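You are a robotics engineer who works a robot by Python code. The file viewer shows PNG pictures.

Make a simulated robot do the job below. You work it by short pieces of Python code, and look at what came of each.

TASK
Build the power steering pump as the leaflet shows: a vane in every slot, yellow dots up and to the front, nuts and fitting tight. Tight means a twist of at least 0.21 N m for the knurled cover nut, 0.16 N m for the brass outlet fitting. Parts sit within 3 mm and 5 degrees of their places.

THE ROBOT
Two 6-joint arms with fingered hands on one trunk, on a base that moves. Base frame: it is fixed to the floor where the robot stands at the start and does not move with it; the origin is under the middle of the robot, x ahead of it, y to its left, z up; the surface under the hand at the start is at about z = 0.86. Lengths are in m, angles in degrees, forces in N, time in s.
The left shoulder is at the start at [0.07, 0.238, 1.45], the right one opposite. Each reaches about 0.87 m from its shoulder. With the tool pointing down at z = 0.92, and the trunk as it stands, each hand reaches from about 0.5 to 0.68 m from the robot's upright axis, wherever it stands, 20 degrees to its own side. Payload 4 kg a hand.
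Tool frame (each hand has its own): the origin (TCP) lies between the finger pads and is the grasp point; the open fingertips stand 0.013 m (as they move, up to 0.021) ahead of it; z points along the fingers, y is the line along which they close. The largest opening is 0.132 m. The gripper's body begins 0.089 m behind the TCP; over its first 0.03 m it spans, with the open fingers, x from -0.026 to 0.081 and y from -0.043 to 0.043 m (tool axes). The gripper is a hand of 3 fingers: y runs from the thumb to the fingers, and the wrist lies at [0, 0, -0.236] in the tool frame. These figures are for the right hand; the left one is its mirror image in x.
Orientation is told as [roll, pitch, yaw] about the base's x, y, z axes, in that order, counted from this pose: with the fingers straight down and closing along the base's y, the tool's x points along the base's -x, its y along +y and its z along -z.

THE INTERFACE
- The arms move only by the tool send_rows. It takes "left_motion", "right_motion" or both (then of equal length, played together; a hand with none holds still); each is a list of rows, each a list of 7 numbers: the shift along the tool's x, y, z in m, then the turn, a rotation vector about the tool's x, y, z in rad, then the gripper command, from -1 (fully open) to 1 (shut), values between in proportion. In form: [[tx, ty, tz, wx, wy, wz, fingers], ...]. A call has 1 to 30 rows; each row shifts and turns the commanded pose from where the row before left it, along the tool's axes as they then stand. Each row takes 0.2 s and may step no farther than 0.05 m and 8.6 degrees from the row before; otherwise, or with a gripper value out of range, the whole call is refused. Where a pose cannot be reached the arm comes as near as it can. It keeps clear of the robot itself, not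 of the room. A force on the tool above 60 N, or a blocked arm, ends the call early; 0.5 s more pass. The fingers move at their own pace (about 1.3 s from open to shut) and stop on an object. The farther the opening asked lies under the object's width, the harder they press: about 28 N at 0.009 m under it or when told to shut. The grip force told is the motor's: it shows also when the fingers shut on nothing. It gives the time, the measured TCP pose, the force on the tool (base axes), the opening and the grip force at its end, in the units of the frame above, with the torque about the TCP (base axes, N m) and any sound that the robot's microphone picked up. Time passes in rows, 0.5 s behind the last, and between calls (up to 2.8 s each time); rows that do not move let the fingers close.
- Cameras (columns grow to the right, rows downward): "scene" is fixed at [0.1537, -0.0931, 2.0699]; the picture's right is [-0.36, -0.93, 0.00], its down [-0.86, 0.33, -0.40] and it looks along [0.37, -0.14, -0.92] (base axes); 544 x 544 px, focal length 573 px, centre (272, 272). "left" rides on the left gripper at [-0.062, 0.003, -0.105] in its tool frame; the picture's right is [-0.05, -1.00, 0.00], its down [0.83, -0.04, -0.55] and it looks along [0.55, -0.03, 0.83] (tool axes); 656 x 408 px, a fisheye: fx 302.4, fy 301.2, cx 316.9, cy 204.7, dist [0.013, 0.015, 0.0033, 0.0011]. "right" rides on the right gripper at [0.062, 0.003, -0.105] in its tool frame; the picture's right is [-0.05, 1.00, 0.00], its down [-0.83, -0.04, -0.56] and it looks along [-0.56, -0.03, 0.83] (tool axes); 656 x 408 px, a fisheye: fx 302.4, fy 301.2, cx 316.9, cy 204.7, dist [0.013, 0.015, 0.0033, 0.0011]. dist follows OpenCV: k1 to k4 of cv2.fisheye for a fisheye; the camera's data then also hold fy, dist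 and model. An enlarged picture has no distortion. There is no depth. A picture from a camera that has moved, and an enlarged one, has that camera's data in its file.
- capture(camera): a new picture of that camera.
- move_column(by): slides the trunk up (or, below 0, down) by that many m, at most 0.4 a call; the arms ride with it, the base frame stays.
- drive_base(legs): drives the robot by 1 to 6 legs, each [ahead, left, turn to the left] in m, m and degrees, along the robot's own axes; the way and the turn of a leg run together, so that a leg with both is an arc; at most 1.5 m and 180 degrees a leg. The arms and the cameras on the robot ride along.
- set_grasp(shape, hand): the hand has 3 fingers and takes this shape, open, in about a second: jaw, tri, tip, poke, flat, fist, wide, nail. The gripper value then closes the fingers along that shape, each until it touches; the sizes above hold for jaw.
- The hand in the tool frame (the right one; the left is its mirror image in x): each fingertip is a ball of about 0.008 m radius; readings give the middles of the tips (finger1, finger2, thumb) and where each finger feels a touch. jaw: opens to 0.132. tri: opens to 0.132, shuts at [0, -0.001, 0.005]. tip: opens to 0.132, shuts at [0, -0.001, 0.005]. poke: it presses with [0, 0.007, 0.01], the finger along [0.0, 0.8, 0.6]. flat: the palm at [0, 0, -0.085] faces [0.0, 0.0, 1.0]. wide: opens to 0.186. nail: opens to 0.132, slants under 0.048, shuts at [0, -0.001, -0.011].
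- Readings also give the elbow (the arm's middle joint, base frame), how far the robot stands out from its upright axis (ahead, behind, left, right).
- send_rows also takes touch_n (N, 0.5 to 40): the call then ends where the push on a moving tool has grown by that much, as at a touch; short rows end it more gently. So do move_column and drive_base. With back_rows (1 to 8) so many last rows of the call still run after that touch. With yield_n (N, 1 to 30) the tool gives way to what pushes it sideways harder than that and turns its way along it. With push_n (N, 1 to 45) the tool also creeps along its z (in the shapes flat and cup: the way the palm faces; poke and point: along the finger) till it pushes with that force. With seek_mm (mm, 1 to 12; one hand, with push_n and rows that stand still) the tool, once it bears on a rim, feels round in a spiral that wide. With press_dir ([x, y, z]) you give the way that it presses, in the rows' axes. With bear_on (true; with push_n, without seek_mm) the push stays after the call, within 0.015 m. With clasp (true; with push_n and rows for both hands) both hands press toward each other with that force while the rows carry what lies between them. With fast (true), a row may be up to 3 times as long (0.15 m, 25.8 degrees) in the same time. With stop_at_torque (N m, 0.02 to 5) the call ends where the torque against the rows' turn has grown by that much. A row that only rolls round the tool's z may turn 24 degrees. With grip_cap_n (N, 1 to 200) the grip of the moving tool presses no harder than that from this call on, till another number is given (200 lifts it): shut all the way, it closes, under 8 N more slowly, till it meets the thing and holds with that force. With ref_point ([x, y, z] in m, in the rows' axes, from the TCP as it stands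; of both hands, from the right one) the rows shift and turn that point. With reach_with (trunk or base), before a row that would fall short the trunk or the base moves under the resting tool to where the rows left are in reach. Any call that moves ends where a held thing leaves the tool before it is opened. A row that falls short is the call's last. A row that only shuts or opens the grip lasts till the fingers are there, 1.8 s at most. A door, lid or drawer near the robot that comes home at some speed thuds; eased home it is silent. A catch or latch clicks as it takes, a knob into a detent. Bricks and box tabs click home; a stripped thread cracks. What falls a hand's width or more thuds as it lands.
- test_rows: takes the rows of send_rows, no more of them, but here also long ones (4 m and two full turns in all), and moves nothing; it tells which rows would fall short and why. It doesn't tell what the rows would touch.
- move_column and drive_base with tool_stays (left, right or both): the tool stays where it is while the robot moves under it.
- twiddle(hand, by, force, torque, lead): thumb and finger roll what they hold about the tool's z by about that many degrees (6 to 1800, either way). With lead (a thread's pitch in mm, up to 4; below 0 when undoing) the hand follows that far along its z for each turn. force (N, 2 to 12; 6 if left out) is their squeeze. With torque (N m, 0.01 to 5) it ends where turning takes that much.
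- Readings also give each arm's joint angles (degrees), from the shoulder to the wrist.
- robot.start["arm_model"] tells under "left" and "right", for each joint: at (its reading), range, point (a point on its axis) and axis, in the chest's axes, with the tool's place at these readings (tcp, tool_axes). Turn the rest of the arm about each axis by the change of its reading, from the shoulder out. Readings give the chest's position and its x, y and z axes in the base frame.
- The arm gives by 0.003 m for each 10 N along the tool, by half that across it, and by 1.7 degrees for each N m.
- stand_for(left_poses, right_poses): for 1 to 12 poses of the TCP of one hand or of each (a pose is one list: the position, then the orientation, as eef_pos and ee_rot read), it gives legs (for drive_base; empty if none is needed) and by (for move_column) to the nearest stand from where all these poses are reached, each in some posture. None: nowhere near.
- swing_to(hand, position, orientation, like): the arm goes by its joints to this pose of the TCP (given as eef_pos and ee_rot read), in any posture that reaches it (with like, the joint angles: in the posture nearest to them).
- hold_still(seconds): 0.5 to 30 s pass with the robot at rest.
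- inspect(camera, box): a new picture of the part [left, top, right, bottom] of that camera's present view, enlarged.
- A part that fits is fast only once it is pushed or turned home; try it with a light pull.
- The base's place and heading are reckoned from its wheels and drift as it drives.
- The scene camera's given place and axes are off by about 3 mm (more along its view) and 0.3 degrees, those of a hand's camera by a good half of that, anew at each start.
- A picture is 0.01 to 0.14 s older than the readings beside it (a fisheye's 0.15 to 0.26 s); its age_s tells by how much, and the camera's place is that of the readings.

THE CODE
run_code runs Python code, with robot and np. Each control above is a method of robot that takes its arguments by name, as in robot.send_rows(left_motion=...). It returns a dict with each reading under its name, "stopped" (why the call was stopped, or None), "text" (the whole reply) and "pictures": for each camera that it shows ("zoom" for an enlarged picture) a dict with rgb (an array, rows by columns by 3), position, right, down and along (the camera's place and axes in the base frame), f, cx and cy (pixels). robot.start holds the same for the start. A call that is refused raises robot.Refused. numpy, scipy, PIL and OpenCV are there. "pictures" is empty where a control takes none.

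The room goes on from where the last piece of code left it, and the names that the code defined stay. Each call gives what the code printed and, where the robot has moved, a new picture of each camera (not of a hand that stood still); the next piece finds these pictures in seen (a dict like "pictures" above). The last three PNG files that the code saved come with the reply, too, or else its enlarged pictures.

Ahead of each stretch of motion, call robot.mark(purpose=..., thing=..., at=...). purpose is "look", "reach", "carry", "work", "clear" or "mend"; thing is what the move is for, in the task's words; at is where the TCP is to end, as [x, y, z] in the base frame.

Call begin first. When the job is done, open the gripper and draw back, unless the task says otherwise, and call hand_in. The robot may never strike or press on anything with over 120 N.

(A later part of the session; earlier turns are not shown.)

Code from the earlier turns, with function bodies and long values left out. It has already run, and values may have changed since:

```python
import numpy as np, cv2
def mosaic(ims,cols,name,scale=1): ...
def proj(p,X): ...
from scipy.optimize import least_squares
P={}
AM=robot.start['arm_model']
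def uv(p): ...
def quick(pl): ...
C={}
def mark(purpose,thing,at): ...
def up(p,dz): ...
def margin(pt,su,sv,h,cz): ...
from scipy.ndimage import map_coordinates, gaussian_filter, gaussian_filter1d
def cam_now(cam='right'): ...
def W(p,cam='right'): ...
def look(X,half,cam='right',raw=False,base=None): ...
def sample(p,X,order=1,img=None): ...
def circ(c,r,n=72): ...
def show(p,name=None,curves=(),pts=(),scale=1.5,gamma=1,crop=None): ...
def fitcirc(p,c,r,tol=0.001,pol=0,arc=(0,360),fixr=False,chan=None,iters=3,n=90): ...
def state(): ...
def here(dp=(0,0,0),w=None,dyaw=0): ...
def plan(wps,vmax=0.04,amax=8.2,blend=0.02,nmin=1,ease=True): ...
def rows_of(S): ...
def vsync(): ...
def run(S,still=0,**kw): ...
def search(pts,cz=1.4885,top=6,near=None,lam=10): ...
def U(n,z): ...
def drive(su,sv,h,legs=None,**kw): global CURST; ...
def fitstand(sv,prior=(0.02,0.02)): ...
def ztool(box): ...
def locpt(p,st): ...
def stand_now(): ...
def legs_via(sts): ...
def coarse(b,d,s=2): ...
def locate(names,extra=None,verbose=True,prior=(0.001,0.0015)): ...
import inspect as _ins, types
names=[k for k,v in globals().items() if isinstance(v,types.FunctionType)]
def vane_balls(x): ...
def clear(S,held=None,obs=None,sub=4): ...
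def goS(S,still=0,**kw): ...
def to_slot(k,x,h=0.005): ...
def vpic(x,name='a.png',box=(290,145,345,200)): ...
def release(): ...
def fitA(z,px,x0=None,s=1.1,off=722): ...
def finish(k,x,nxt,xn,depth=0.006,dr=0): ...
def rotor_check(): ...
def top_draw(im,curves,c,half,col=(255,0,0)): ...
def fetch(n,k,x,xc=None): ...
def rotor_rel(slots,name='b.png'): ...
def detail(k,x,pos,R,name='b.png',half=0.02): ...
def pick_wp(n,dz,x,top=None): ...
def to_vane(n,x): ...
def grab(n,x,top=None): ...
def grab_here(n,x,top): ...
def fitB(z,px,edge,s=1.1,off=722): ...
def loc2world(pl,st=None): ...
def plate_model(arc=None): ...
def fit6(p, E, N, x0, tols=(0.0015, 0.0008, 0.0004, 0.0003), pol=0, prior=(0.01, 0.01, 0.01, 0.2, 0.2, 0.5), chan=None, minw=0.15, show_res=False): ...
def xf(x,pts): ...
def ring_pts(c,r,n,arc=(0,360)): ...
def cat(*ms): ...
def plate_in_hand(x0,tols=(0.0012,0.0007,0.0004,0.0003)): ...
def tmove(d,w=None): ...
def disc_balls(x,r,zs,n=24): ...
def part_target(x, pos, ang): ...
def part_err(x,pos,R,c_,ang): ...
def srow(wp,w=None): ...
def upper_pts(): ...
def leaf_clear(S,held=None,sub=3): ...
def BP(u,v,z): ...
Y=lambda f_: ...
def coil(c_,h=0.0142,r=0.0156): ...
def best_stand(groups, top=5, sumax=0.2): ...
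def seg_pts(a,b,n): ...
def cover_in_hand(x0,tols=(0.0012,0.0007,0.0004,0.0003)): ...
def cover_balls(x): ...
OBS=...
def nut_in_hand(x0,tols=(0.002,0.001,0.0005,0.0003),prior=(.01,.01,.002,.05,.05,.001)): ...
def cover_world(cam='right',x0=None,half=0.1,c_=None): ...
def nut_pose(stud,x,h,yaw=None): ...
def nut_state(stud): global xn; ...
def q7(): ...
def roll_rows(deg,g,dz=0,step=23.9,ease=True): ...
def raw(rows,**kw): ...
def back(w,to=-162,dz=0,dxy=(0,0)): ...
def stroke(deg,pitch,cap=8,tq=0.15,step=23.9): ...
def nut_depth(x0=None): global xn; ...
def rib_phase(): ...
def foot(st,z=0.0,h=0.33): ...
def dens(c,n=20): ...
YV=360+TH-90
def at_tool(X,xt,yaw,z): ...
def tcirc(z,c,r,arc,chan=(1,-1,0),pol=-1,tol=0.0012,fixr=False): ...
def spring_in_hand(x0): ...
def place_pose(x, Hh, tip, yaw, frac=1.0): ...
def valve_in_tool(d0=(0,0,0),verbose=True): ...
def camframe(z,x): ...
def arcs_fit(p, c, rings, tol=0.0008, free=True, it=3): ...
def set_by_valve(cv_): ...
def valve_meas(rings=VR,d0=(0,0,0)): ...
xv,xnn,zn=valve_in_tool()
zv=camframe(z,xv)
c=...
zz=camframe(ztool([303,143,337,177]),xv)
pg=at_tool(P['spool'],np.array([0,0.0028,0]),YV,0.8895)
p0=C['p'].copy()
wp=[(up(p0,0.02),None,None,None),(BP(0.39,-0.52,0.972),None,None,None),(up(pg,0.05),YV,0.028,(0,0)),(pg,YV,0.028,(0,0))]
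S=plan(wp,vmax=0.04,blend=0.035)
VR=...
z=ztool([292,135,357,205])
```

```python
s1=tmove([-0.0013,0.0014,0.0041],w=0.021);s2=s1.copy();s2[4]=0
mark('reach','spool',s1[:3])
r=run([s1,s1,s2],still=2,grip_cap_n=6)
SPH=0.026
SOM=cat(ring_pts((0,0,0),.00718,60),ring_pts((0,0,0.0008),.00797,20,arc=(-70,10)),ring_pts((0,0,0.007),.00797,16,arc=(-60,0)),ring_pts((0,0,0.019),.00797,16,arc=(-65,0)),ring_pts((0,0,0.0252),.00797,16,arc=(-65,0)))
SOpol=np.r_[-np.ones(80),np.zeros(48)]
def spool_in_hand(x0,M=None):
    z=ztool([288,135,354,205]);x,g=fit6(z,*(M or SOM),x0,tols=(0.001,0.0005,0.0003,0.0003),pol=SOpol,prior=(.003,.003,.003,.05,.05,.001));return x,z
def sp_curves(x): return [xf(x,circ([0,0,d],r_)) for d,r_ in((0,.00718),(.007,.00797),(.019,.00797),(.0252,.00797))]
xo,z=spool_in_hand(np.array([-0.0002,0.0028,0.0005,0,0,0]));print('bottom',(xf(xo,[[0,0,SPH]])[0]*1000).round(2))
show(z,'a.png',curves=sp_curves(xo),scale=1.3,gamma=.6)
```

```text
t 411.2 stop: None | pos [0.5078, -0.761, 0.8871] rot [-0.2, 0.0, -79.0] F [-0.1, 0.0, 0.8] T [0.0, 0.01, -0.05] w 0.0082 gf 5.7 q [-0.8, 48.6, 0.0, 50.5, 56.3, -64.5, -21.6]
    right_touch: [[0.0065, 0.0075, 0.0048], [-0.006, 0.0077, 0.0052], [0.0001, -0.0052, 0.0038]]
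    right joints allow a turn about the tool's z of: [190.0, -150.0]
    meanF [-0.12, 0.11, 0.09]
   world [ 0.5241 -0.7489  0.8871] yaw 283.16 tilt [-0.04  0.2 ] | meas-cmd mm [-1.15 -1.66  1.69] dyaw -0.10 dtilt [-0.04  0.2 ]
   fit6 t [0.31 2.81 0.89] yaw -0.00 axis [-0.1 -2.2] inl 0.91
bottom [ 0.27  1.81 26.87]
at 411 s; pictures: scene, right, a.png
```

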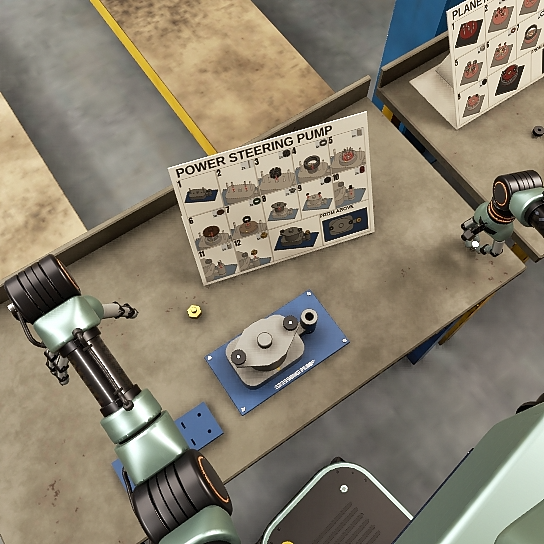

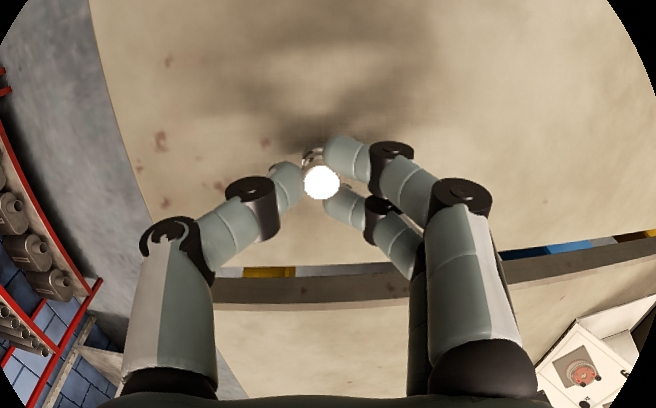

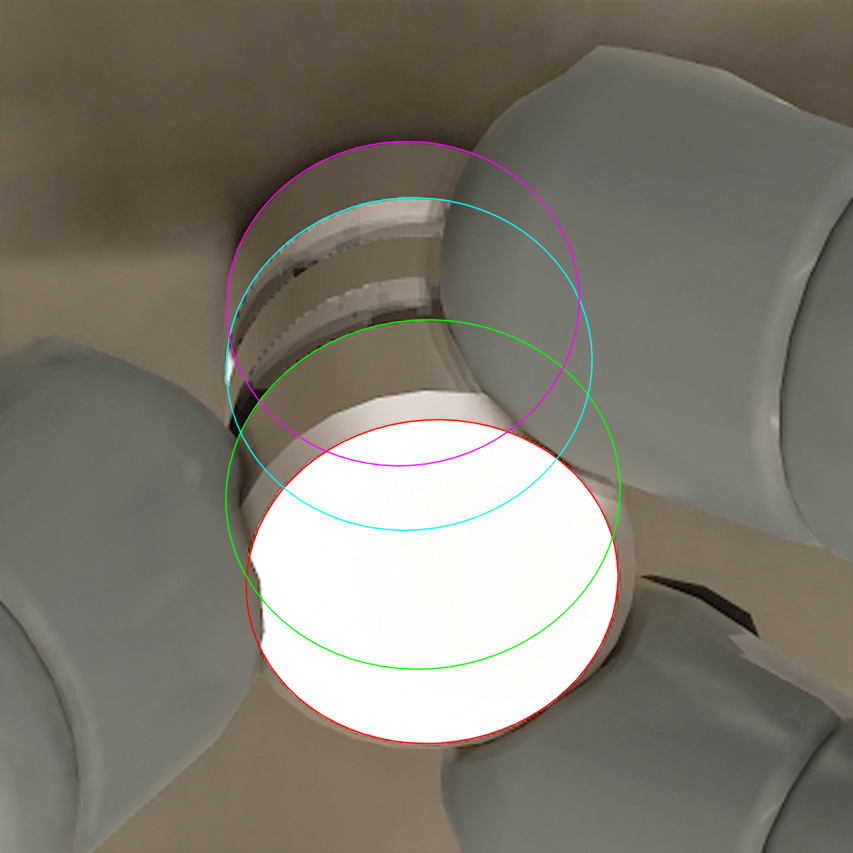

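```python
xo_=xo.copy();xo_[3]*=1.25;xo_[1]+=0.0004
tg=place_pose(xo_,SPH,up(P['valve'],0.005),YV);p0=C['p'].copy()
wp=[(up(p0,0.03),None,0,None),(BP(0.375,-0.65,0.965),None,0,None),(up(tg[:3],0.018),tg[3],0,tg[5:]),(tg[:3],tg[3],0,tg[5:])]
S=plan(wp,vmax=0.037,blend=0.035);S[:,4]=0;held=disc_balls(xo,.008,[0.009,0.016,SPH-.002])
print(len(S),clear(S,held),leaf_clear(S,held))
mark('carry','spool',tg[:3])
r=goS(S,still=2)
cv_,z,xv=valve_meas()
xo,z2=spool_in_hand(xo_);print('bottom',(xf(xo,[[0,0,SPH]])[0]*1000).round(2))
mosaic([show(z,curves=[xf(xv,circ([0,0,zz],r_)) for r_,zz,_,_ in VR],scale=1.3,gamma=.6),show(z2,curves=sp_curves(xo),scale=1.3,gamma=.6)],2,'a.png')
```

```text
14 {'studL': 148.1, 'studR': 25.8, 'valve': 4.9, 'cboss': 75.8, 'cup': 43.6, 'flL': 123.0, 'flR': 13.7, 'fit': 218.4, 'nutL': 137.1, 'nutR': 14.8} 138.8
t 415.3 stop: None | pos [0.4849, -0.326, 0.9681] rot [2.7, 0.2, -79.1] F [-0.7, -0.8, -0.6] T [-0.03, 0.01, -0.02] w 0.0081 gf 6.0 q [5.0, -1.0, 0.0, 96.4, -1.3, -98.5, 10.3]
    right_touch: [[0.007, 0.0083, 0.0046], [-0.0054, 0.0077, 0.0049], [0.0001, -0.005, 0.004]]
    right joints allow a turn about the tool's z of: [160.0, -180.0]
    meanF [0.05, 0.1, -0.42]
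   world [ 0.4848 -0.3151  0.9681] yaw 283.06 tilt [ 0.81 -2.58] | meas-cmd mm [ 1.28 -1.82  4.16] dyaw -0.20 dtilt [0.08 0.07]
   fit6 t [ 50.43   3.5  -14.51] yaw -0.00 axis [-0.07 -2.76] inl 0.65
   centre [0.95 0.35] radii [16.5 17.7  9.5  8.2] inl 0.86
   valve in tool [ 1.03  1.67 31.27]
   fit6 t [0.43 2.97 0.97] yaw -0.01 axis [-0.33 -1.93] inl 0.78
bottom [ 0.28  2.09 26.95]
at 415 s; pictures: scene, right, a.png
```

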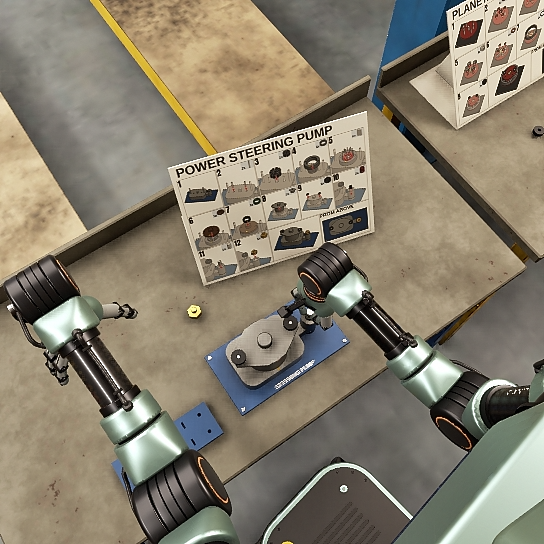

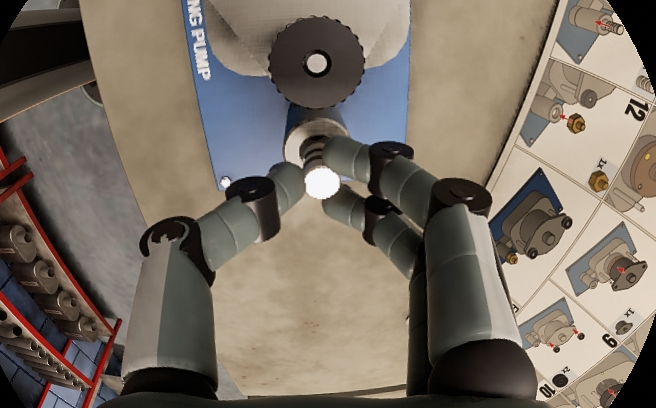

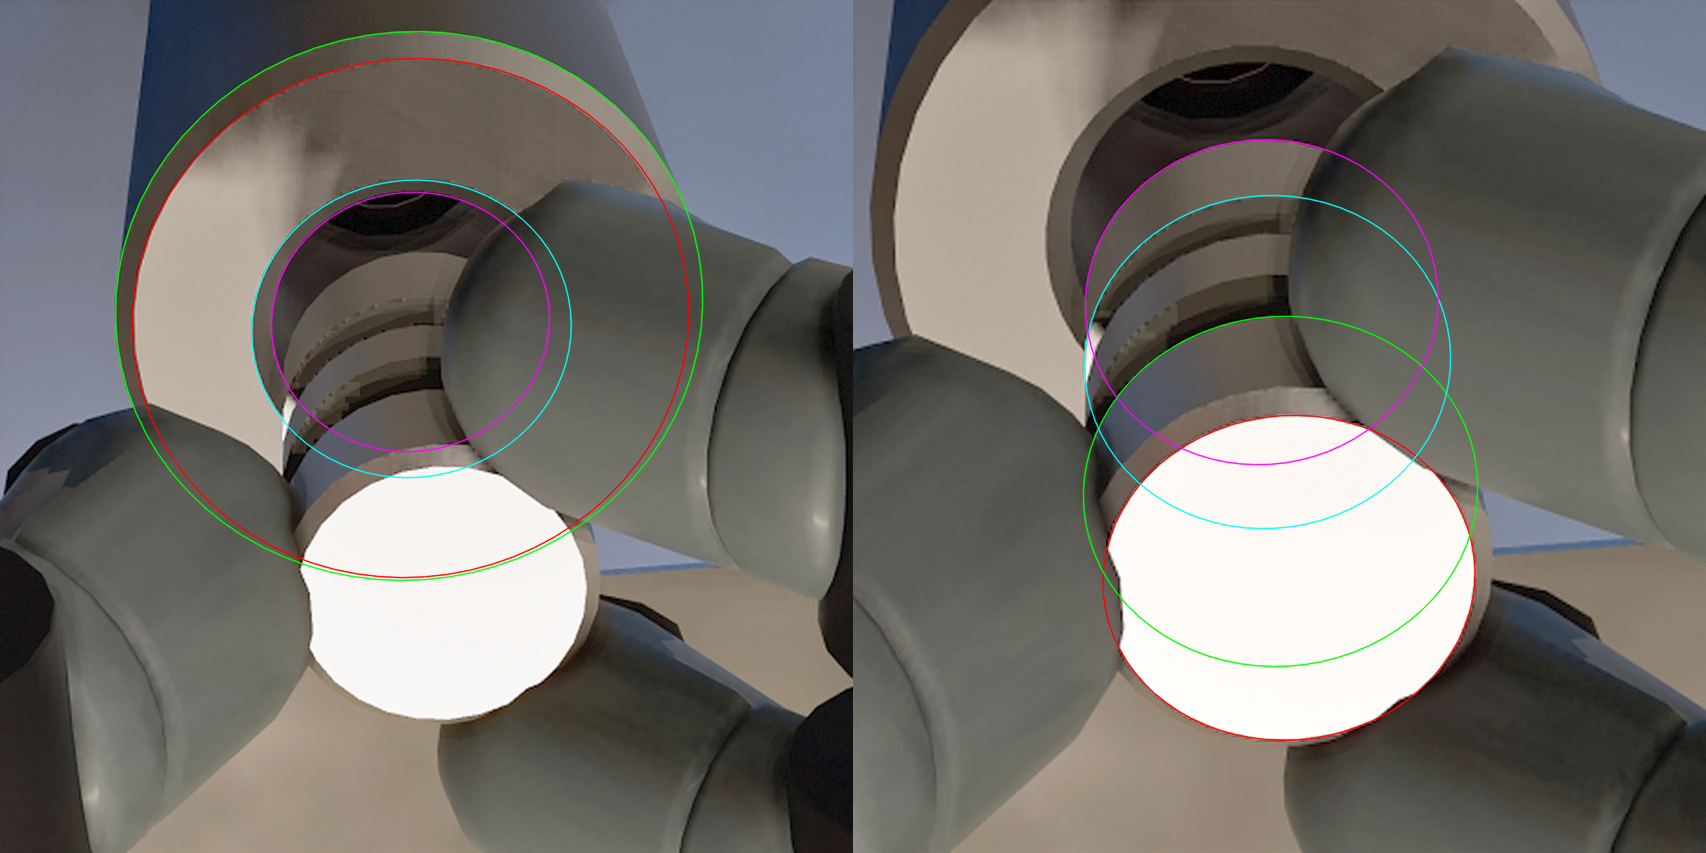

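```python
set_by_valve([0.0008,0.00167,0.0316])
S=np.array([place_pose(xo,SPH,up(P['valve'],dz),YV) for dz in(0.0025,0.0005,-0.002,-0.005,-0.0085,-0.011)]);print(S.round(4)[[0,-1]],state().round(4))
mark('carry','spool',S[-1,:3])
r=run(S,still=2,touch_n=2.5)
cv_,z,xv=valve_meas(VR)
show(z,'a.png',curves=[xf(xv,circ([0,0,zz],r_)) for r_,zz,_,_ in VR],scale=1.3,gamma=.6)
```

```text
[[  0.4838  -0.3134   0.9616 283.258    0.       0.7608  -1.8045]
 [  0.4838  -0.3134   0.9481 283.258    0.       0.7608  -1.8045]] [  0.4838  -0.3138   0.9637 283.258    0.       0.7262  -2.656 ]
t 417.3 stop: None | pos [0.4848, -0.3252, 0.9535] rot [2.0, 0.7, -79.1] F [0.1, -0.5, -0.1] T [0.0, 0.0, 0.02] w 0.0081 gf 5.9 q [5.3, -0.6, 0.0, 93.3, -0.3, -96.4, 10.4]
    right_touch: [[0.0083, 0.0077, 0.0053], [-0.0057, 0.007, 0.0046], [0.0002, -0.0048, 0.0037]]
    right joints allow a turn about the tool's z of: [160.0, -180.0]
    meanF [0.1, 0.09, -0.09]
   world [ 0.4847 -0.3143  0.9535] yaw 283.05 tilt [ 1.13 -1.79] | meas-cmd mm [ 0.88 -0.97  5.43] dyaw -0.21 dtilt [0.37 0.02]
   fit6 t [ 50.98   3.72 -29.  ] yaw -0.00 axis [-0.29 -1.95] inl 0.71
   centre [0.62 0.27] radii [16.56 17.61  9.52  8.34] inl 0.76
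   valve in tool [ 1.07  2.46 16.59]
at 417 s; pictures: scene, right, a.png
```

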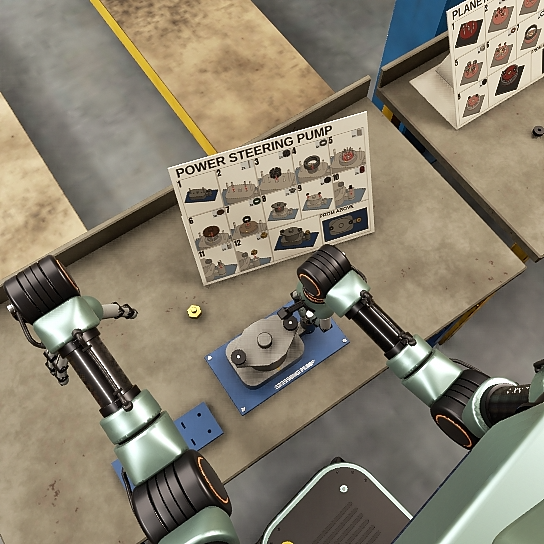

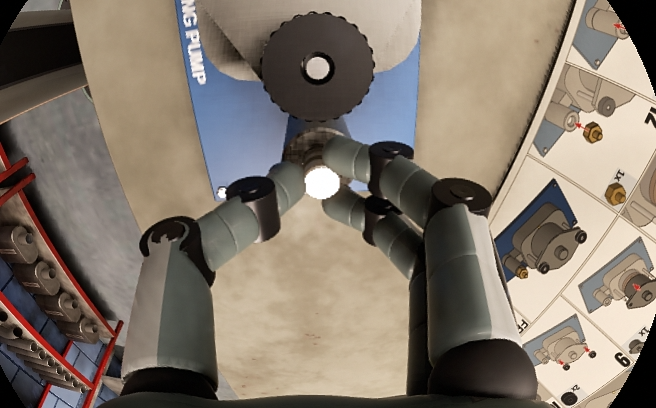

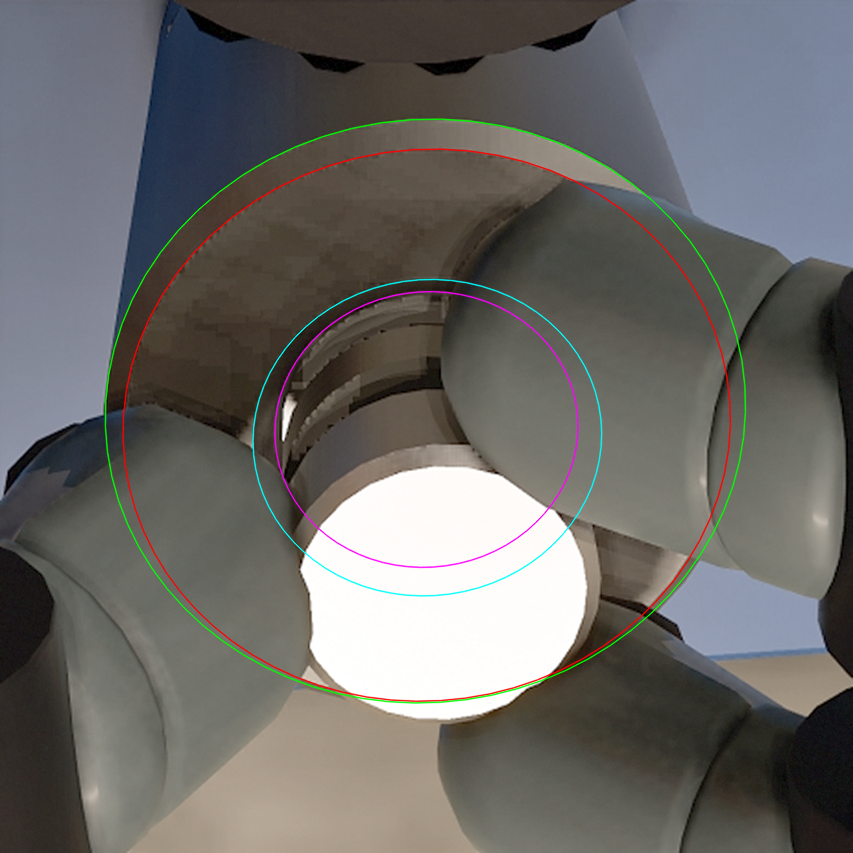

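```python
set_by_valve(cv_)
s1=here((0,0,-0.0015));s1[4]=0
S=[s1,s1]+[np.r_[s1[:4],w_,s1[5:]] for w_ in(0.015,0.021,0.026)]
mark('clear','spool',s1[:3])
r=run(S,still=1)
xv,xnn,zn=valve_in_tool();z=ztool([285,128,355,205]);zv=camframe(z,xv)
c,rs=arcs_fit(zv,[0.0005,0.0002,0],[(0.01656,0,[(-180,40),(80,115),(130,180)],-1),(0.00952,0,[(-180,180)],1)],tol=0.0005,free=False)
cv_=xf(xv,[np.r_[c[:2],0]])[0];print(cv_*1000)
show(zv,'a.png',curves=[circ(np.r_[c[:2],d],.00718) for d in(0.005,0.007,0.009)],scale=1.3,gamma=.7)
```

```text
t 419.6 stop: None | pos [0.4855, -0.3245, 0.9513] rot [2.0, 0.7, -79.1] F [-1.0, -0.4, 0.6] T [-0.02, -0.02, -0.03] w 0.0255 gf 0.0 q [5.3, -0.6, 0.0, 93.0, -0.3, -96.1, 10.4]
    right joints allow a turn about the tool's z of: [160.0, -180.0]
    meanF [0.19, 0.06, -0.36]
   world [ 0.4854 -0.3136  0.9513] yaw 283.05 tilt [ 1.13 -1.79] | meas-cmd mm [1.4  0.48 4.1 ] dyaw -0.21 dtilt [0.37 0.02]
   fit6 t [ 50.62   3.36 -30.59] yaw -0.00 axis [-0.28 -1.95] inl 0.70
   centre [0.62 0.28] radii [16.56  9.52] inl 0.98
[ 0.705   2.1177 15.0032]
at 420 s; pictures: scene, right, a.png
```

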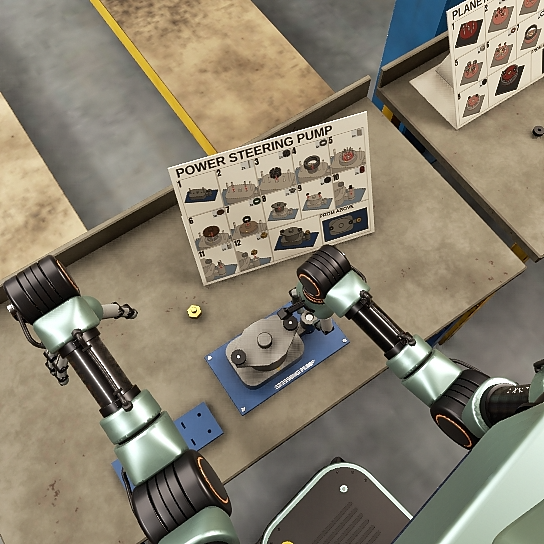

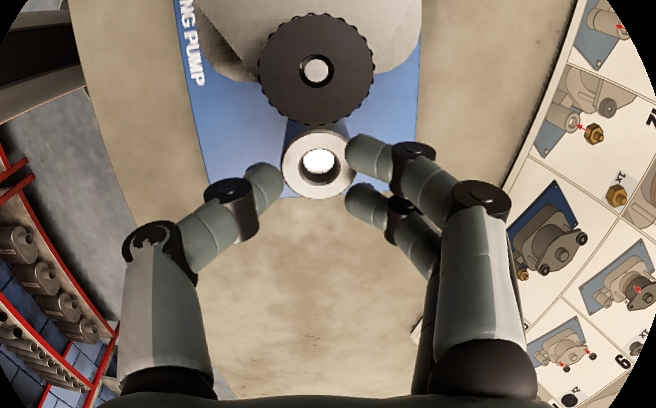

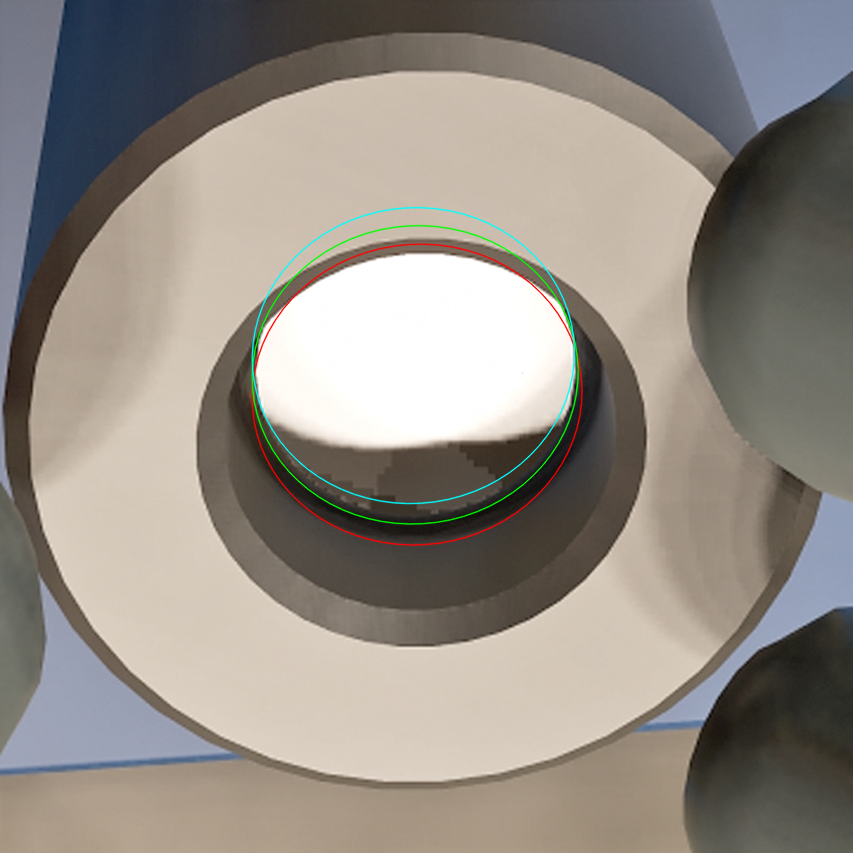

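```python
set_by_valve(cv_)
sn=stand_now();print(sn)
search([U('valve',0.945),U('valve',0.99),U('fit',0.877),U('fit',0.95)],near=sn,lam=12)
hl=locpt(uv(C['p']),sn)
for B_ in [(-0.03,-0.14,18),(-0.03,-0.18,20),(-0.02,-0.16,15),(-0.04,-0.22,27)]:
    print(B_,[round(float(margin(np.array(p),*[np.array(a) for a in B_],1.4885)),1) for p in [U('valve',0.945),U('valve',0.99),U('fit',0.877),U('fit',0.95)]],uv(loc2world(hl,B_)).round(3),legs_via([B_]))
```

```text
(np.float64(-0.09075897877634143), np.float64(-0.26688003781381525), np.float64(10.102887866462385))
[0.08, -0.26, 0.0] margins [27.5, 21.8, 10.0, 8.5]
[0.08, -0.27, 9.0] margins [18.9, 10.8, 10.1, 16.6]
[0.09, -0.33, 18.0] margins [17.9, 8.5, 10.2, 18.5]
[0.11, -0.39, 27.0] margins [18.9, 8.7, 11.1, 19.9]
[0.13, -0.44, 36.0] margins [20.1, 9.5, 10.4, 22.6]
[0.15, -0.48, 45.0] margins [20.3, 9.4, 9.2, 26.2]
[0.18, -0.51, 54.0] margins [20.3, 8.5, 11.7, 28.3]
[0.21, -0.54, 63.0] margins [21.6, 9.9, 12.8, 29.1]
(-0.03, -0.14, 18) [12.1, 5.9, -39.5, -20.7] [ 0.476 -0.221  0.947] [[0.0898, 0.1084, 7.9]]
(-0.03, -0.18, 20) [11.9, 5.4, -37.3, -18.4] [ 0.479 -0.243  0.947] [[0.0813, 0.0682, 9.9]]
(-0.02, -0.16, 15) [14.0, 8.0, -33.4, -14.2] [ 0.481 -0.267  0.947] [[0.0923, 0.089, 4.9]]
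(-0.04, -0.22, 27) [9.3, 1.9, -41.4, -22.6] [ 0.472 -0.221  0.947] [[0.0633, 0.0284, 16.9]]
at 420 s; pictures: none, as the robot has not moved
```

```python
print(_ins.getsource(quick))
import types
mine={'SH','SPM','SPH','SOM','VR','XR','YV','A_','T_','B_','SPpol','SOpol','held','st','wp','Sp'}
for k,v in list(globals().items()):
    if isinstance(v,types.FunctionType):
        def names(c):
            s=set(c.co_names)
            for q in c.co_consts:
                if isinstance(q,types.CodeType): s|=names(q)
            return s
        u=names(v.__code__)&mine
        if u: print(k,u)
```

```text
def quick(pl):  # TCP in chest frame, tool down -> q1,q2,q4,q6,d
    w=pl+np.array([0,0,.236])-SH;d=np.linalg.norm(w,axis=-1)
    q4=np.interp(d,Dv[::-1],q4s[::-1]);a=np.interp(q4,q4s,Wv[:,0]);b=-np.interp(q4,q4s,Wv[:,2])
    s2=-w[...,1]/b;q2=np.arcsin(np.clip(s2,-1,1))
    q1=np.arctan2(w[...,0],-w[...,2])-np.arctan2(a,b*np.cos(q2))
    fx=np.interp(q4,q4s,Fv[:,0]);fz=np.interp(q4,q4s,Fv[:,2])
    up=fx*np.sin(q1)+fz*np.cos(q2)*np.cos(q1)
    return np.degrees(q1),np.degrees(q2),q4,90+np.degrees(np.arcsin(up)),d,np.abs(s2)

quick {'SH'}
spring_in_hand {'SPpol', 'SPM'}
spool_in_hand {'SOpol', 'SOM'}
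at 420 s; pictures: none, as the robot has not moved
```

```python
SH=np.array(AM['right']['point'][1]);print(SH)
search([U('valve',0.945),U('valve',0.99),U('fit',0.877),U('fit',0.95)],near=sn,lam=12)
for B_ in [(-0.03,-0.14,18),(-0.03,-0.18,20),(-0.02,-0.16,15),(-0.04,-0.22,27),(-0.03,-0.2,24)]:
    print(B_,[round(float(margin(np.array(p),*[np.array(a) for a in B_],1.4885)),1) for p in [U('valve',0.945),U('valve',0.99),U('fit',0.877),U('fit',0.95)]],uv(loc2world(hl,B_)).round(3),legs_via([B_]))
zl=look(up(P['fit'],-0.015),0.03,'left');show(zl,'a.png',pts=[P['fit']],scale=1.2,gamma=.8)
```

```text
[ 0.0663 -0.2371  0.0007]
[0.01, -0.02, 0.0] margins [25.4, 20.1, 8.1, 8.0]
[-0.01, -0.1, 9.0] margins [25.8, 20.9, 10.0, 8.5]
[-0.03, -0.19, 18.0] margins [24.1, 18.6, 8.7, 9.4]
[-0.05, -0.24, 27.0] margins [27.1, 22.6, 8.7, 15.1]
[-0.07, -0.28, 36.0] margins [21.2, 11.5, 9.1, 22.3]
[-0.07, -0.35, 45.0] margins [20.8, 10.3, 9.7, 25.8]
[-0.02, -0.4, 54.0] margins [19.4, 9.4, 25.1, 22.7]
[0.0, -0.45, 63.0] margins [16.9, 8.3, 29.9, 23.8]
(-0.03, -0.14, 18) [22.6, 14.3, 14.5, 14.3] [ 0.476 -0.221  0.947] [[0.0898, 0.1084, 7.9]]
(-0.03, -0.18, 20) [27.8, 21.0, 12.9, 12.1] [ 0.479 -0.243  0.947] [[0.0813, 0.0682, 9.9]]
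(-0.02, -0.16, 15) [24.9, 19.8, 10.1, 8.6] [ 0.481 -0.267  0.947] [[0.0923, 0.089, 4.9]]
(-0.04, -0.22, 27) [24.3, 15.6, 15.3, 15.9] [ 0.472 -0.221  0.947] [[0.0633, 0.0284, 16.9]]
(-0.03, -0.2, 24) [25.0, 16.7, 14.3, 14.0] [ 0.482 -0.227  0.947] [[0.0779, 0.0462, 13.9]]
at 420 s; pictures: a.png
```

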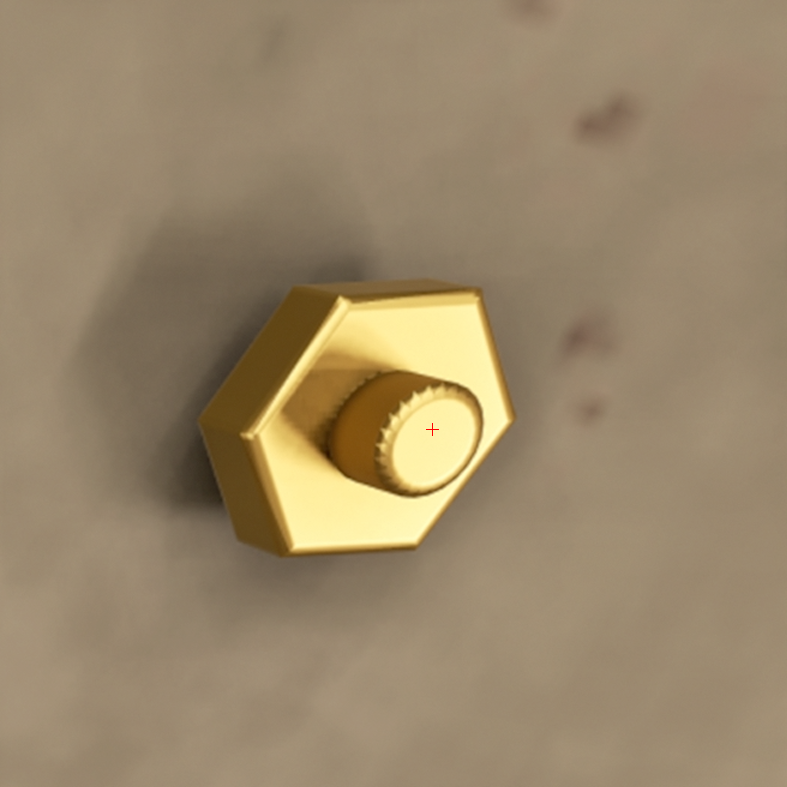

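```python
top=np.array([(343,297),(481,290),(515,420),(418,548),(289,555),(246,438)])/1.2
bot={0:(297,287),1:(428,279),5:(199,420),4:(238,541)}
def hexpts(c,Rc,ang,z): a=np.radians(ang-60*np.arange(6));return np.c_[c[0]+Rc*np.cos(a),c[1]+Rc*np.sin(a),np.full(6,z)]
best=None
for a0 in range(0,360,30):
    def f(x):
        T=proj(zl,hexpts(x[:2],x[2],x[3],x[4]));Bt=proj(zl,hexpts(x[:2],x[2],x[3],x[5]))
        return np.r_[(T-top).ravel(),np.concatenate([Bt[k]-np.array(q)/1.2 for k,q in bot.items()]),proj(zl,np.r_[x[:2],0.890])-np.array([433,441])/1.2]
    s=least_squares(f,[*P['fit'][:2],0.016,a0,0.878,0.868],x_scale=[.001,.001,.001,1,.001,.001])
    if s.x[2]>0 and(best is None or s.cost<best.cost): best=s
x=best.x;print(x.round(4),'AF',x[2]*np.sqrt(3),np.abs(best.fun).max(),'corner angle mod 60',x[3]%60)
c,r_,e,i=fitcirc(zl,np.r_[x[:2],0.889],0.006,tol=0.0008);print(c,r_,i)
HEXA=x[3]%60
show(zl,'a.png',curves=[hexpts(x[:2],x[2],x[3],x[4])[[0,1,2,3,4,5,0]],hexpts(x[:2],x[2],x[3],x[5])[[0,1,2,3,4,5,0]],circ(np.r_[x[:2],0.889],.006),circ(np.r_[x[:2],x[4]+.0005],.006),circ(np.r_[x[:2],0.8587],.008)],scale=1.2,gamma=.8)
```

```text
[   0.604    -0.0921    0.0157 1859.6193    0.8776    0.865 ] AF 0.02721959137618295 3.192654443298437 corner angle mod 60 59.61930092466673
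[ 0.6039 -0.0922  0.889 ] 0.005918106082107128 0.6
at 420 s; pictures: a.png
```

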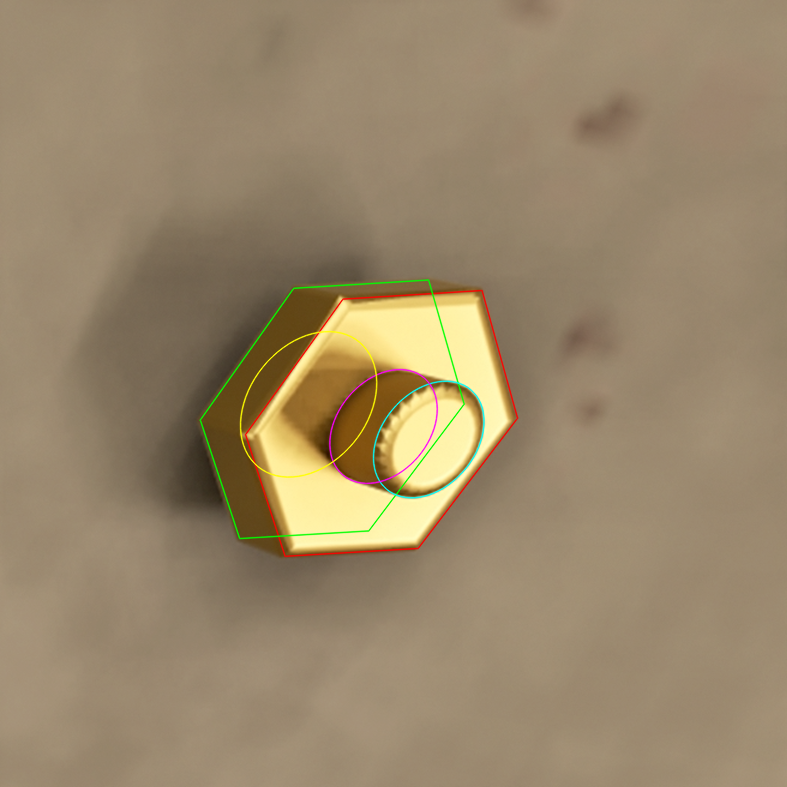

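```python
def rng_(xt,z,w,need=0.003):
    o=[]
    for y in np.arange(YV-120,YV+121,2.):
        s=np.r_[at_tool(P['valve'],np.array(xt),y,z),y,w,0,0];c_=clear([s],sub=1,obs={k:OBS[k] for k in('nutR','flR','cup')});o.append((y-YV,min(c_.values())))
    o=np.array(o);i=np.argmin(np.abs(o[:,0]+10));a=i;b=i
    while a>0 and o[a-1,1]>=need*1000:a-=1
    while b<len(o)-1 and o[b+1,1]>=need*1000:b+=1
    return o[a,0],o[b,0],o[b,0]-o[a,0],'min thumb side',o[o[:,0]<-60,1].min()
for nm,xt,z_,w_ in [('hex closed',(0,.001,0),0.947,0.02),('hex open',(0,.001,0),0.947,0.031),('hex closed hi',(0,.001,0),0.952,0.02),('hex open hi',(0,.001,0),0.952,0.031),('nip closed',(0,.003,0),0.958,0.005),('nip open',(0,.003,0),0.958,0.013),('nip closed hi',(0,.003,0),0.963,0.005),('nip open hi',(0,.003,0),0.963,0.013)]:
    print(nm,rng_(xt,z_,w_),rng_(xt,z_,w_,0.001)[:3])
```

```text
hex closed (np.float64(-50.0), np.float64(30.0), np.float64(80.0), 'min thumb side', np.float64(-12.0)) (np.float64(-52.0), np.float64(32.0), np.float64(84.0))
hex open (np.float64(-48.0), np.float64(30.0), np.float64(78.0), 'min thumb side', np.float64(-12.0)) (np.float64(-50.0), np.float64(34.0), np.float64(84.0))
hex closed hi (np.float64(-52.0), np.float64(30.0), np.float64(82.0), 'min thumb side', np.float64(-12.0)) (np.float64(-56.0), np.float64(34.0), np.float64(90.0))
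hex open hi (np.float64(-48.0), np.float64(30.0), np.float64(78.0), 'min thumb side', np.float64(-12.0)) (np.float64(-52.0), np.float64(34.0), np.float64(86.0))
nip closed (np.float64(-54.0), np.float64(34.0), np.float64(88.0), 'min thumb side', np.float64(-8.6)) (np.float64(-58.0), np.float64(38.0), np.float64(96.0))
nip open (np.float64(-54.0), np.float64(34.0), np.float64(88.0), 'min thumb side', np.float64(-10.0)) (np.float64(-56.0), np.float64(38.0), np.float64(94.0))
nip closed hi (np.float64(-58.0), np.float64(34.0), np.float64(92.0), 'min thumb side', np.float64(-5.2)) (np.float64(-62.0), np.float64(40.0), np.float64(102.0))
nip open hi (np.float64(-54.0), np.float64(34.0), np.float64(88.0), 'min thumb side', np.float64(-8.6)) (np.float64(-58.0), np.float64(38.0), np.float64(96.0))
at 420 s; pictures: none, as the robot has not moved
```

```python
B_=(-0.035,-0.21,25)
p0=C['p'].copy();u0,v0,_=uv(p0)
wp=[(up(p0,0.03),None,0.032,None),(BP(u0+0.03,v0,1.005),YV+1,0.04,(0,0))]
S=plan(wp,vmax=0.022,blend=0.025);print(len(S),clear(S),leaf_clear(S))
hl=locpt(uv(S[-1,:3]),sn);Sd=np.array([np.r_[loc2world(hl,tuple(np.array(sn)*(1-t)+np.array(B_)*t)),YV+1+t*(B_[2]-sn[2]),0.04,0,0] for t in np.linspace(0,1,12)])
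print(clear(Sd,sub=1),leaf_clear(np.r_[S,Sd]))
mark('clear','spool',S[-1,:3]);r=goS(S)
mark('reach','brass outlet fitting',Sd[-1,:3])
drive(0,0,0,legs=legs_via([B_]));print(stand_now())
b=cam_now('right');pr=W(b,'right')
show(pr,'a.png',pts=[P[k] for k in('bNR','bFR','bFL','valve','fit','bNL','studR','studL')],scale=2)
for k in('bNR','bFR','bFL','valve','fit','studR','studL'): print(k,proj(pr,P[k])*2)
```

```text
5 {'studL': 150.8, 'studR': 29.8, 'valve': 1.8, 'cboss': 78.5, 'cup': 45.5, 'flL': 124.9, 'flR': 17.2, 'fit': 204.9, 'nutL': 139.8, 'nutR': 18.8} 154.7
{'studL': 56.5, 'studR': 21.9, 'valve': 59.8, 'cboss': 28.9, 'cup': 28.8, 'flL': 49.0, 'flR': 28.9, 'fit': 101.9, 'nutL': 47.6, 'nutR': 15.7} 139.0
t 421.0 stop: None | pos [0.5131, -0.3196, 1.0089] rot [-0.2, 0.1, -78.0] F [-0.2, -0.3, -0.1] T [-0.01, 0.01, 0.0] w 0.0388 gf 0.1 q [13.4, 0.3, 0.0, 93.4, 0.4, -106.8, 9.4]
    right joints allow a turn about the tool's z of: [160.0, -180.0]
   world [ 0.5128 -0.3077  1.0089] yaw 284.16 tilt [0.05 0.22] | meas-cmd mm [-0.7  -0.92  3.9 ] dyaw -0.10 dtilt [0.05 0.22]
leg [[0.0705, 0.0374, 14.9]]
t 422.9 stop: None | pos [0.5522, -0.1138, 1.008] rot [-0.1, 0.1, -63.4] F [-0.8, 0.1, -0.5] T [0.02, -0.04, 0.0] w 0.0389 gf 0.0 q [13.3, 0.3, 0.0, 93.5, 0.4, -106.7, 9.4]
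[0.0181, -0.2109, 36.0]
t 423.4 stop: None | pos [0.5532, -0.114, 1.0077] rot [-0.1, 0.1, -63.4] F [-0.3, 0.3, -0.6] T [0.02, 0.03, 0.02] w 0.0389 gf 0.1 q [13.4, 0.3, 0.0, 93.3, 0.4, -106.7, 9.4]
   tips [[0.0126, 0.0285, 0.0056], [-0.0122, 0.0278, 0.0046], [0.0002, -0.0287, 0.0036]]
   world [ 0.5451 -0.1007  1.0077] yaw 298.76 tilt [0.04 0.14] | meas-cmd mm [ 31.62 206.04   2.7 ] dyaw 14.50 dtilt [0.04 0.14]
(np.float64(-0.03631225569454504), np.float64(-0.21529501726159445), np.float64(24.902887866462386))
bNR [284.8637 530.7144]
bFR [478.0024 573.3784]
bFL [532.1349 129.6861]
valve [346.1541 584.411 ]
fit [780.565  263.8368]
studR [297.0191 591.0654]
studL [244.5775 308.9468]
at 423 s; pictures: scene, right, left, a.png
```

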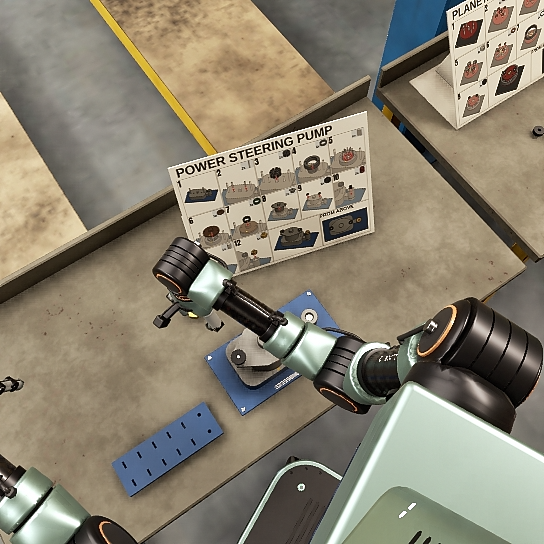

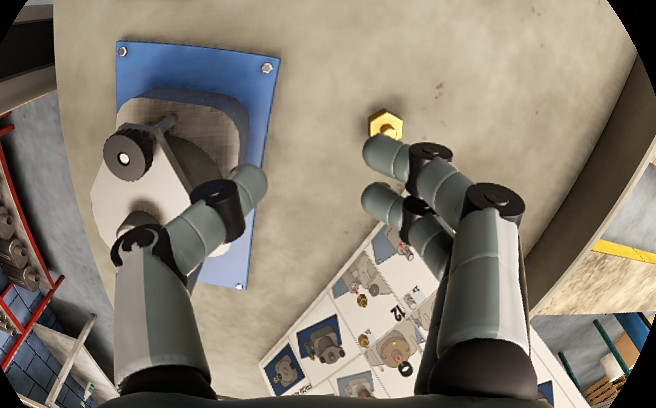

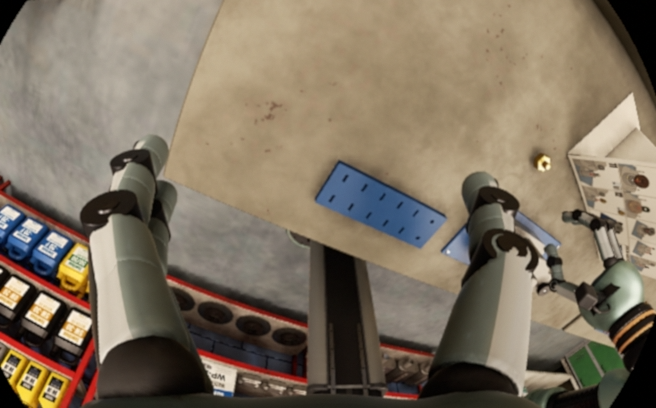

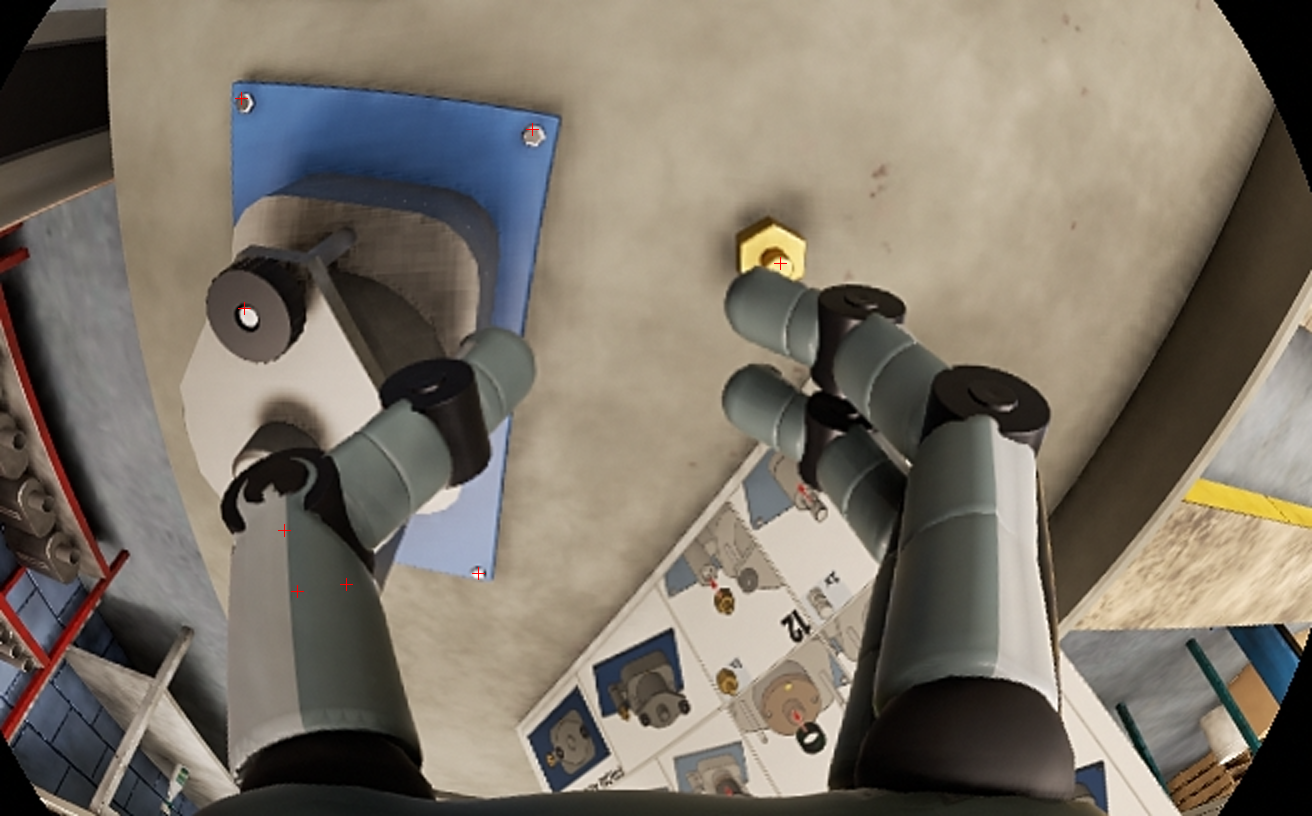

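```python
coarse(b,{'bNL':(245,102),'bFL':(533,135),'bFR':(479,573),'studL':(248,316.5)})
sv=locate(['bNL','bFL','bFR']);sv['studL']=(b,np.array([248,316.5])/2)
fitstand(sv);pos,R=vsync()
zf=look(up(P['fit'],-0.012),0.025)
show(zf,'a.png',curves=[hexpts(P['fit'],.0157,HEXA,0.8777)[[0,1,2,3,4,5,0]],hexpts(P['fit'],.0157,HEXA,0.865)[[0,1,2,3,4,5,0]],circ(up(P['fit'],-.001),.006)],scale=1.2,gamma=.8)
YF=299.6
pg=at_tool(P['fit'],np.array([0,0.001,0]),YF,0.884)
wp=[(up(pg,0.05),YF,0.04,(0,0)),(pg,YF,0.038,(0,0))]
S=plan(wp,vmax=0.03,blend=0.04);print(len(S),clear(S,obs={k:v for k,v in OBS.items() if k!='fit'}),leaf_clear(S));print(S.round(3));print(robot.test_rows(right_motion=rows_of(S))['text'])
```

```text
stand ['bNL', 'bFL', 'bFR', 'studL'] [-5.84 11.65 -0.    0.02  0.01 39.35] DP [-0.    0.39 -0.59 -1.46 -0.68 -0.45] res [2.  0.8 0.8 0.3 0.5 2.2 0.9 1.7]
   locate {'bNL': 0.6, 'bFL': 0.8, 'bFR': 0.4} DP [ 0.07  0.02 -0.33 -0.4  -0.12 -0.32]
stand ['bNL', 'bFL', 'bFR', 'studL'] [-5.88 11.73 -0.    0.02  0.01 39.58] DP [-0.    0.15 -0.23 -0.25 -0.05 -0.03] res [0.  0.3 0.4 0.5 0.2 0.2 0.3 0.1]
   vision tool [ 0.5438 -0.0987  1.0063] [ -0.13   0.31 -61.11] vis-cmd mm [-0.03 -0.41 -1.37]
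6 {'studL': 63.5, 'studR': 131.9, 'valve': 169.7, 'cboss': 74.1, 'cup': 53.8, 'flL': 58.0, 'flR': 112.7, 'nutL': 54.4, 'nutR': 121.2} 47.0
[[  0.554  -0.097   0.994 299.02    0.04    0.171   0.217]
 [  0.572  -0.095   0.972 299.227   0.04    0.11    0.139]
 [  0.589  -0.093   0.95  299.427   0.04    0.051   0.065]
 [  0.601  -0.092   0.925 299.569   0.04    0.009   0.011]
 [  0.604  -0.092   0.898 299.6     0.039   0.      0.   ]
 [  0.604  -0.092   0.884 299.6     0.038   0.      0.   ]]
every row is in reach
right fingertips at the last pose, as now bent (base frame): [[0.632, -0.086, 0.881], [0.643, -0.108, 0.881], [0.587, -0.123, 0.882]]
at 423 s; pictures: scene, a.png
```

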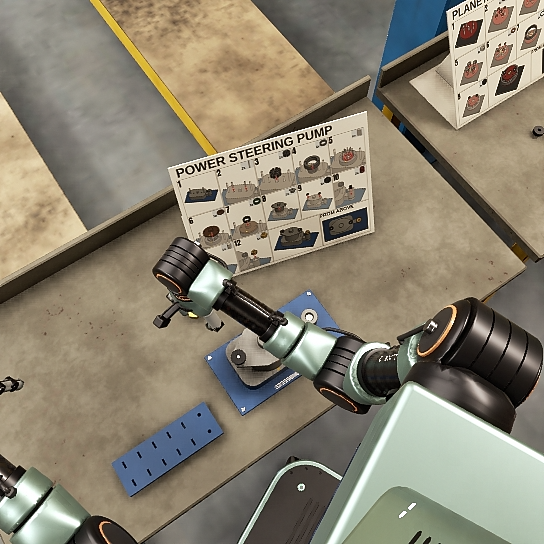

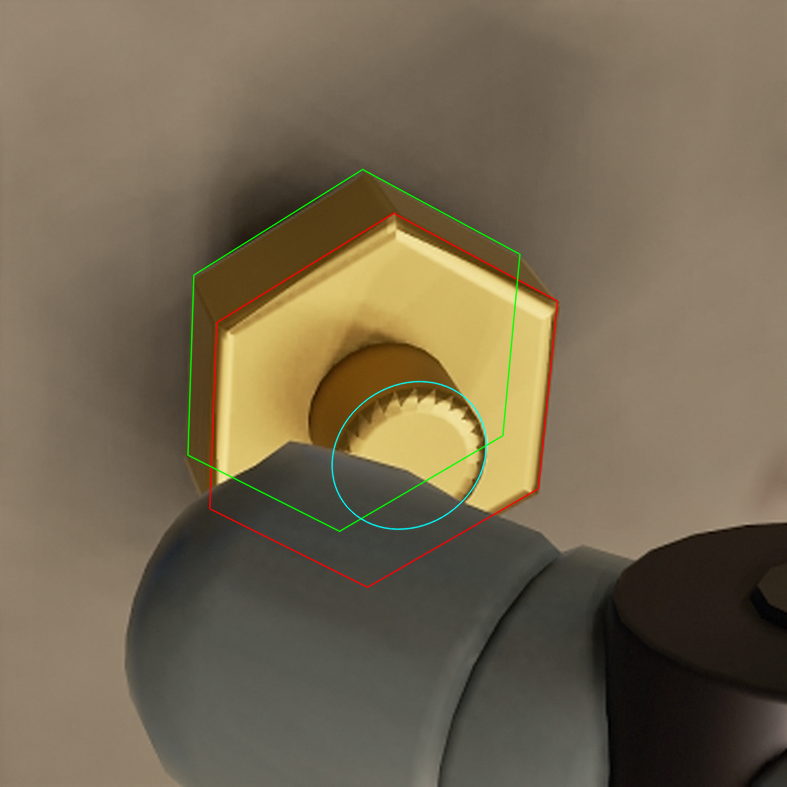

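```python
mark('reach','brass outlet fitting',pg)
r=goS(S,still=2)
RC=0.0157
def hexloop(zz,R_=RC): a=np.radians(60*np.arange(7));return np.c_[R_*np.cos(a),R_*np.sin(a),np.full(7,zz)]
def fit_curves(x): return [xf(x,hexloop(0.0008)),xf(x,hexloop(0.0135)),xf(x,circ([0,0,-0.0105],.006)),xf(x,circ([0,0,0.0],.006))]
xq=np.array([0,0.001,0.0055,0,0,0])
z=ztool([265,120,375,230]);show(z,'a.png',curves=fit_curves(xq),scale=1.4,gamma=.8)
```

```text
t 425.1 stop: None | pos [0.6119, -0.1111, 0.8853] rot [0.0, -0.2, -62.9] F [0.4, 0.6, -0.8] T [-0.02, 0.02, -0.01] w 0.0385 gf 0.0 q [24.8, 3.5, 0.0, 54.6, 3.0, -79.3, 6.8]
    right joints allow a turn about the tool's z of: [160.0, -170.0]
    meanF [0.32, 0.53, -0.51]
   world [ 0.6024 -0.093   0.8853] yaw 299.37 tilt [-0.17 -0.1 ] | meas-cmd mm [-1.62 -1.43  1.3 ] dyaw -0.23 dtilt [-0.17 -0.1 ]
at 425 s; pictures: scene, right, a.png
```

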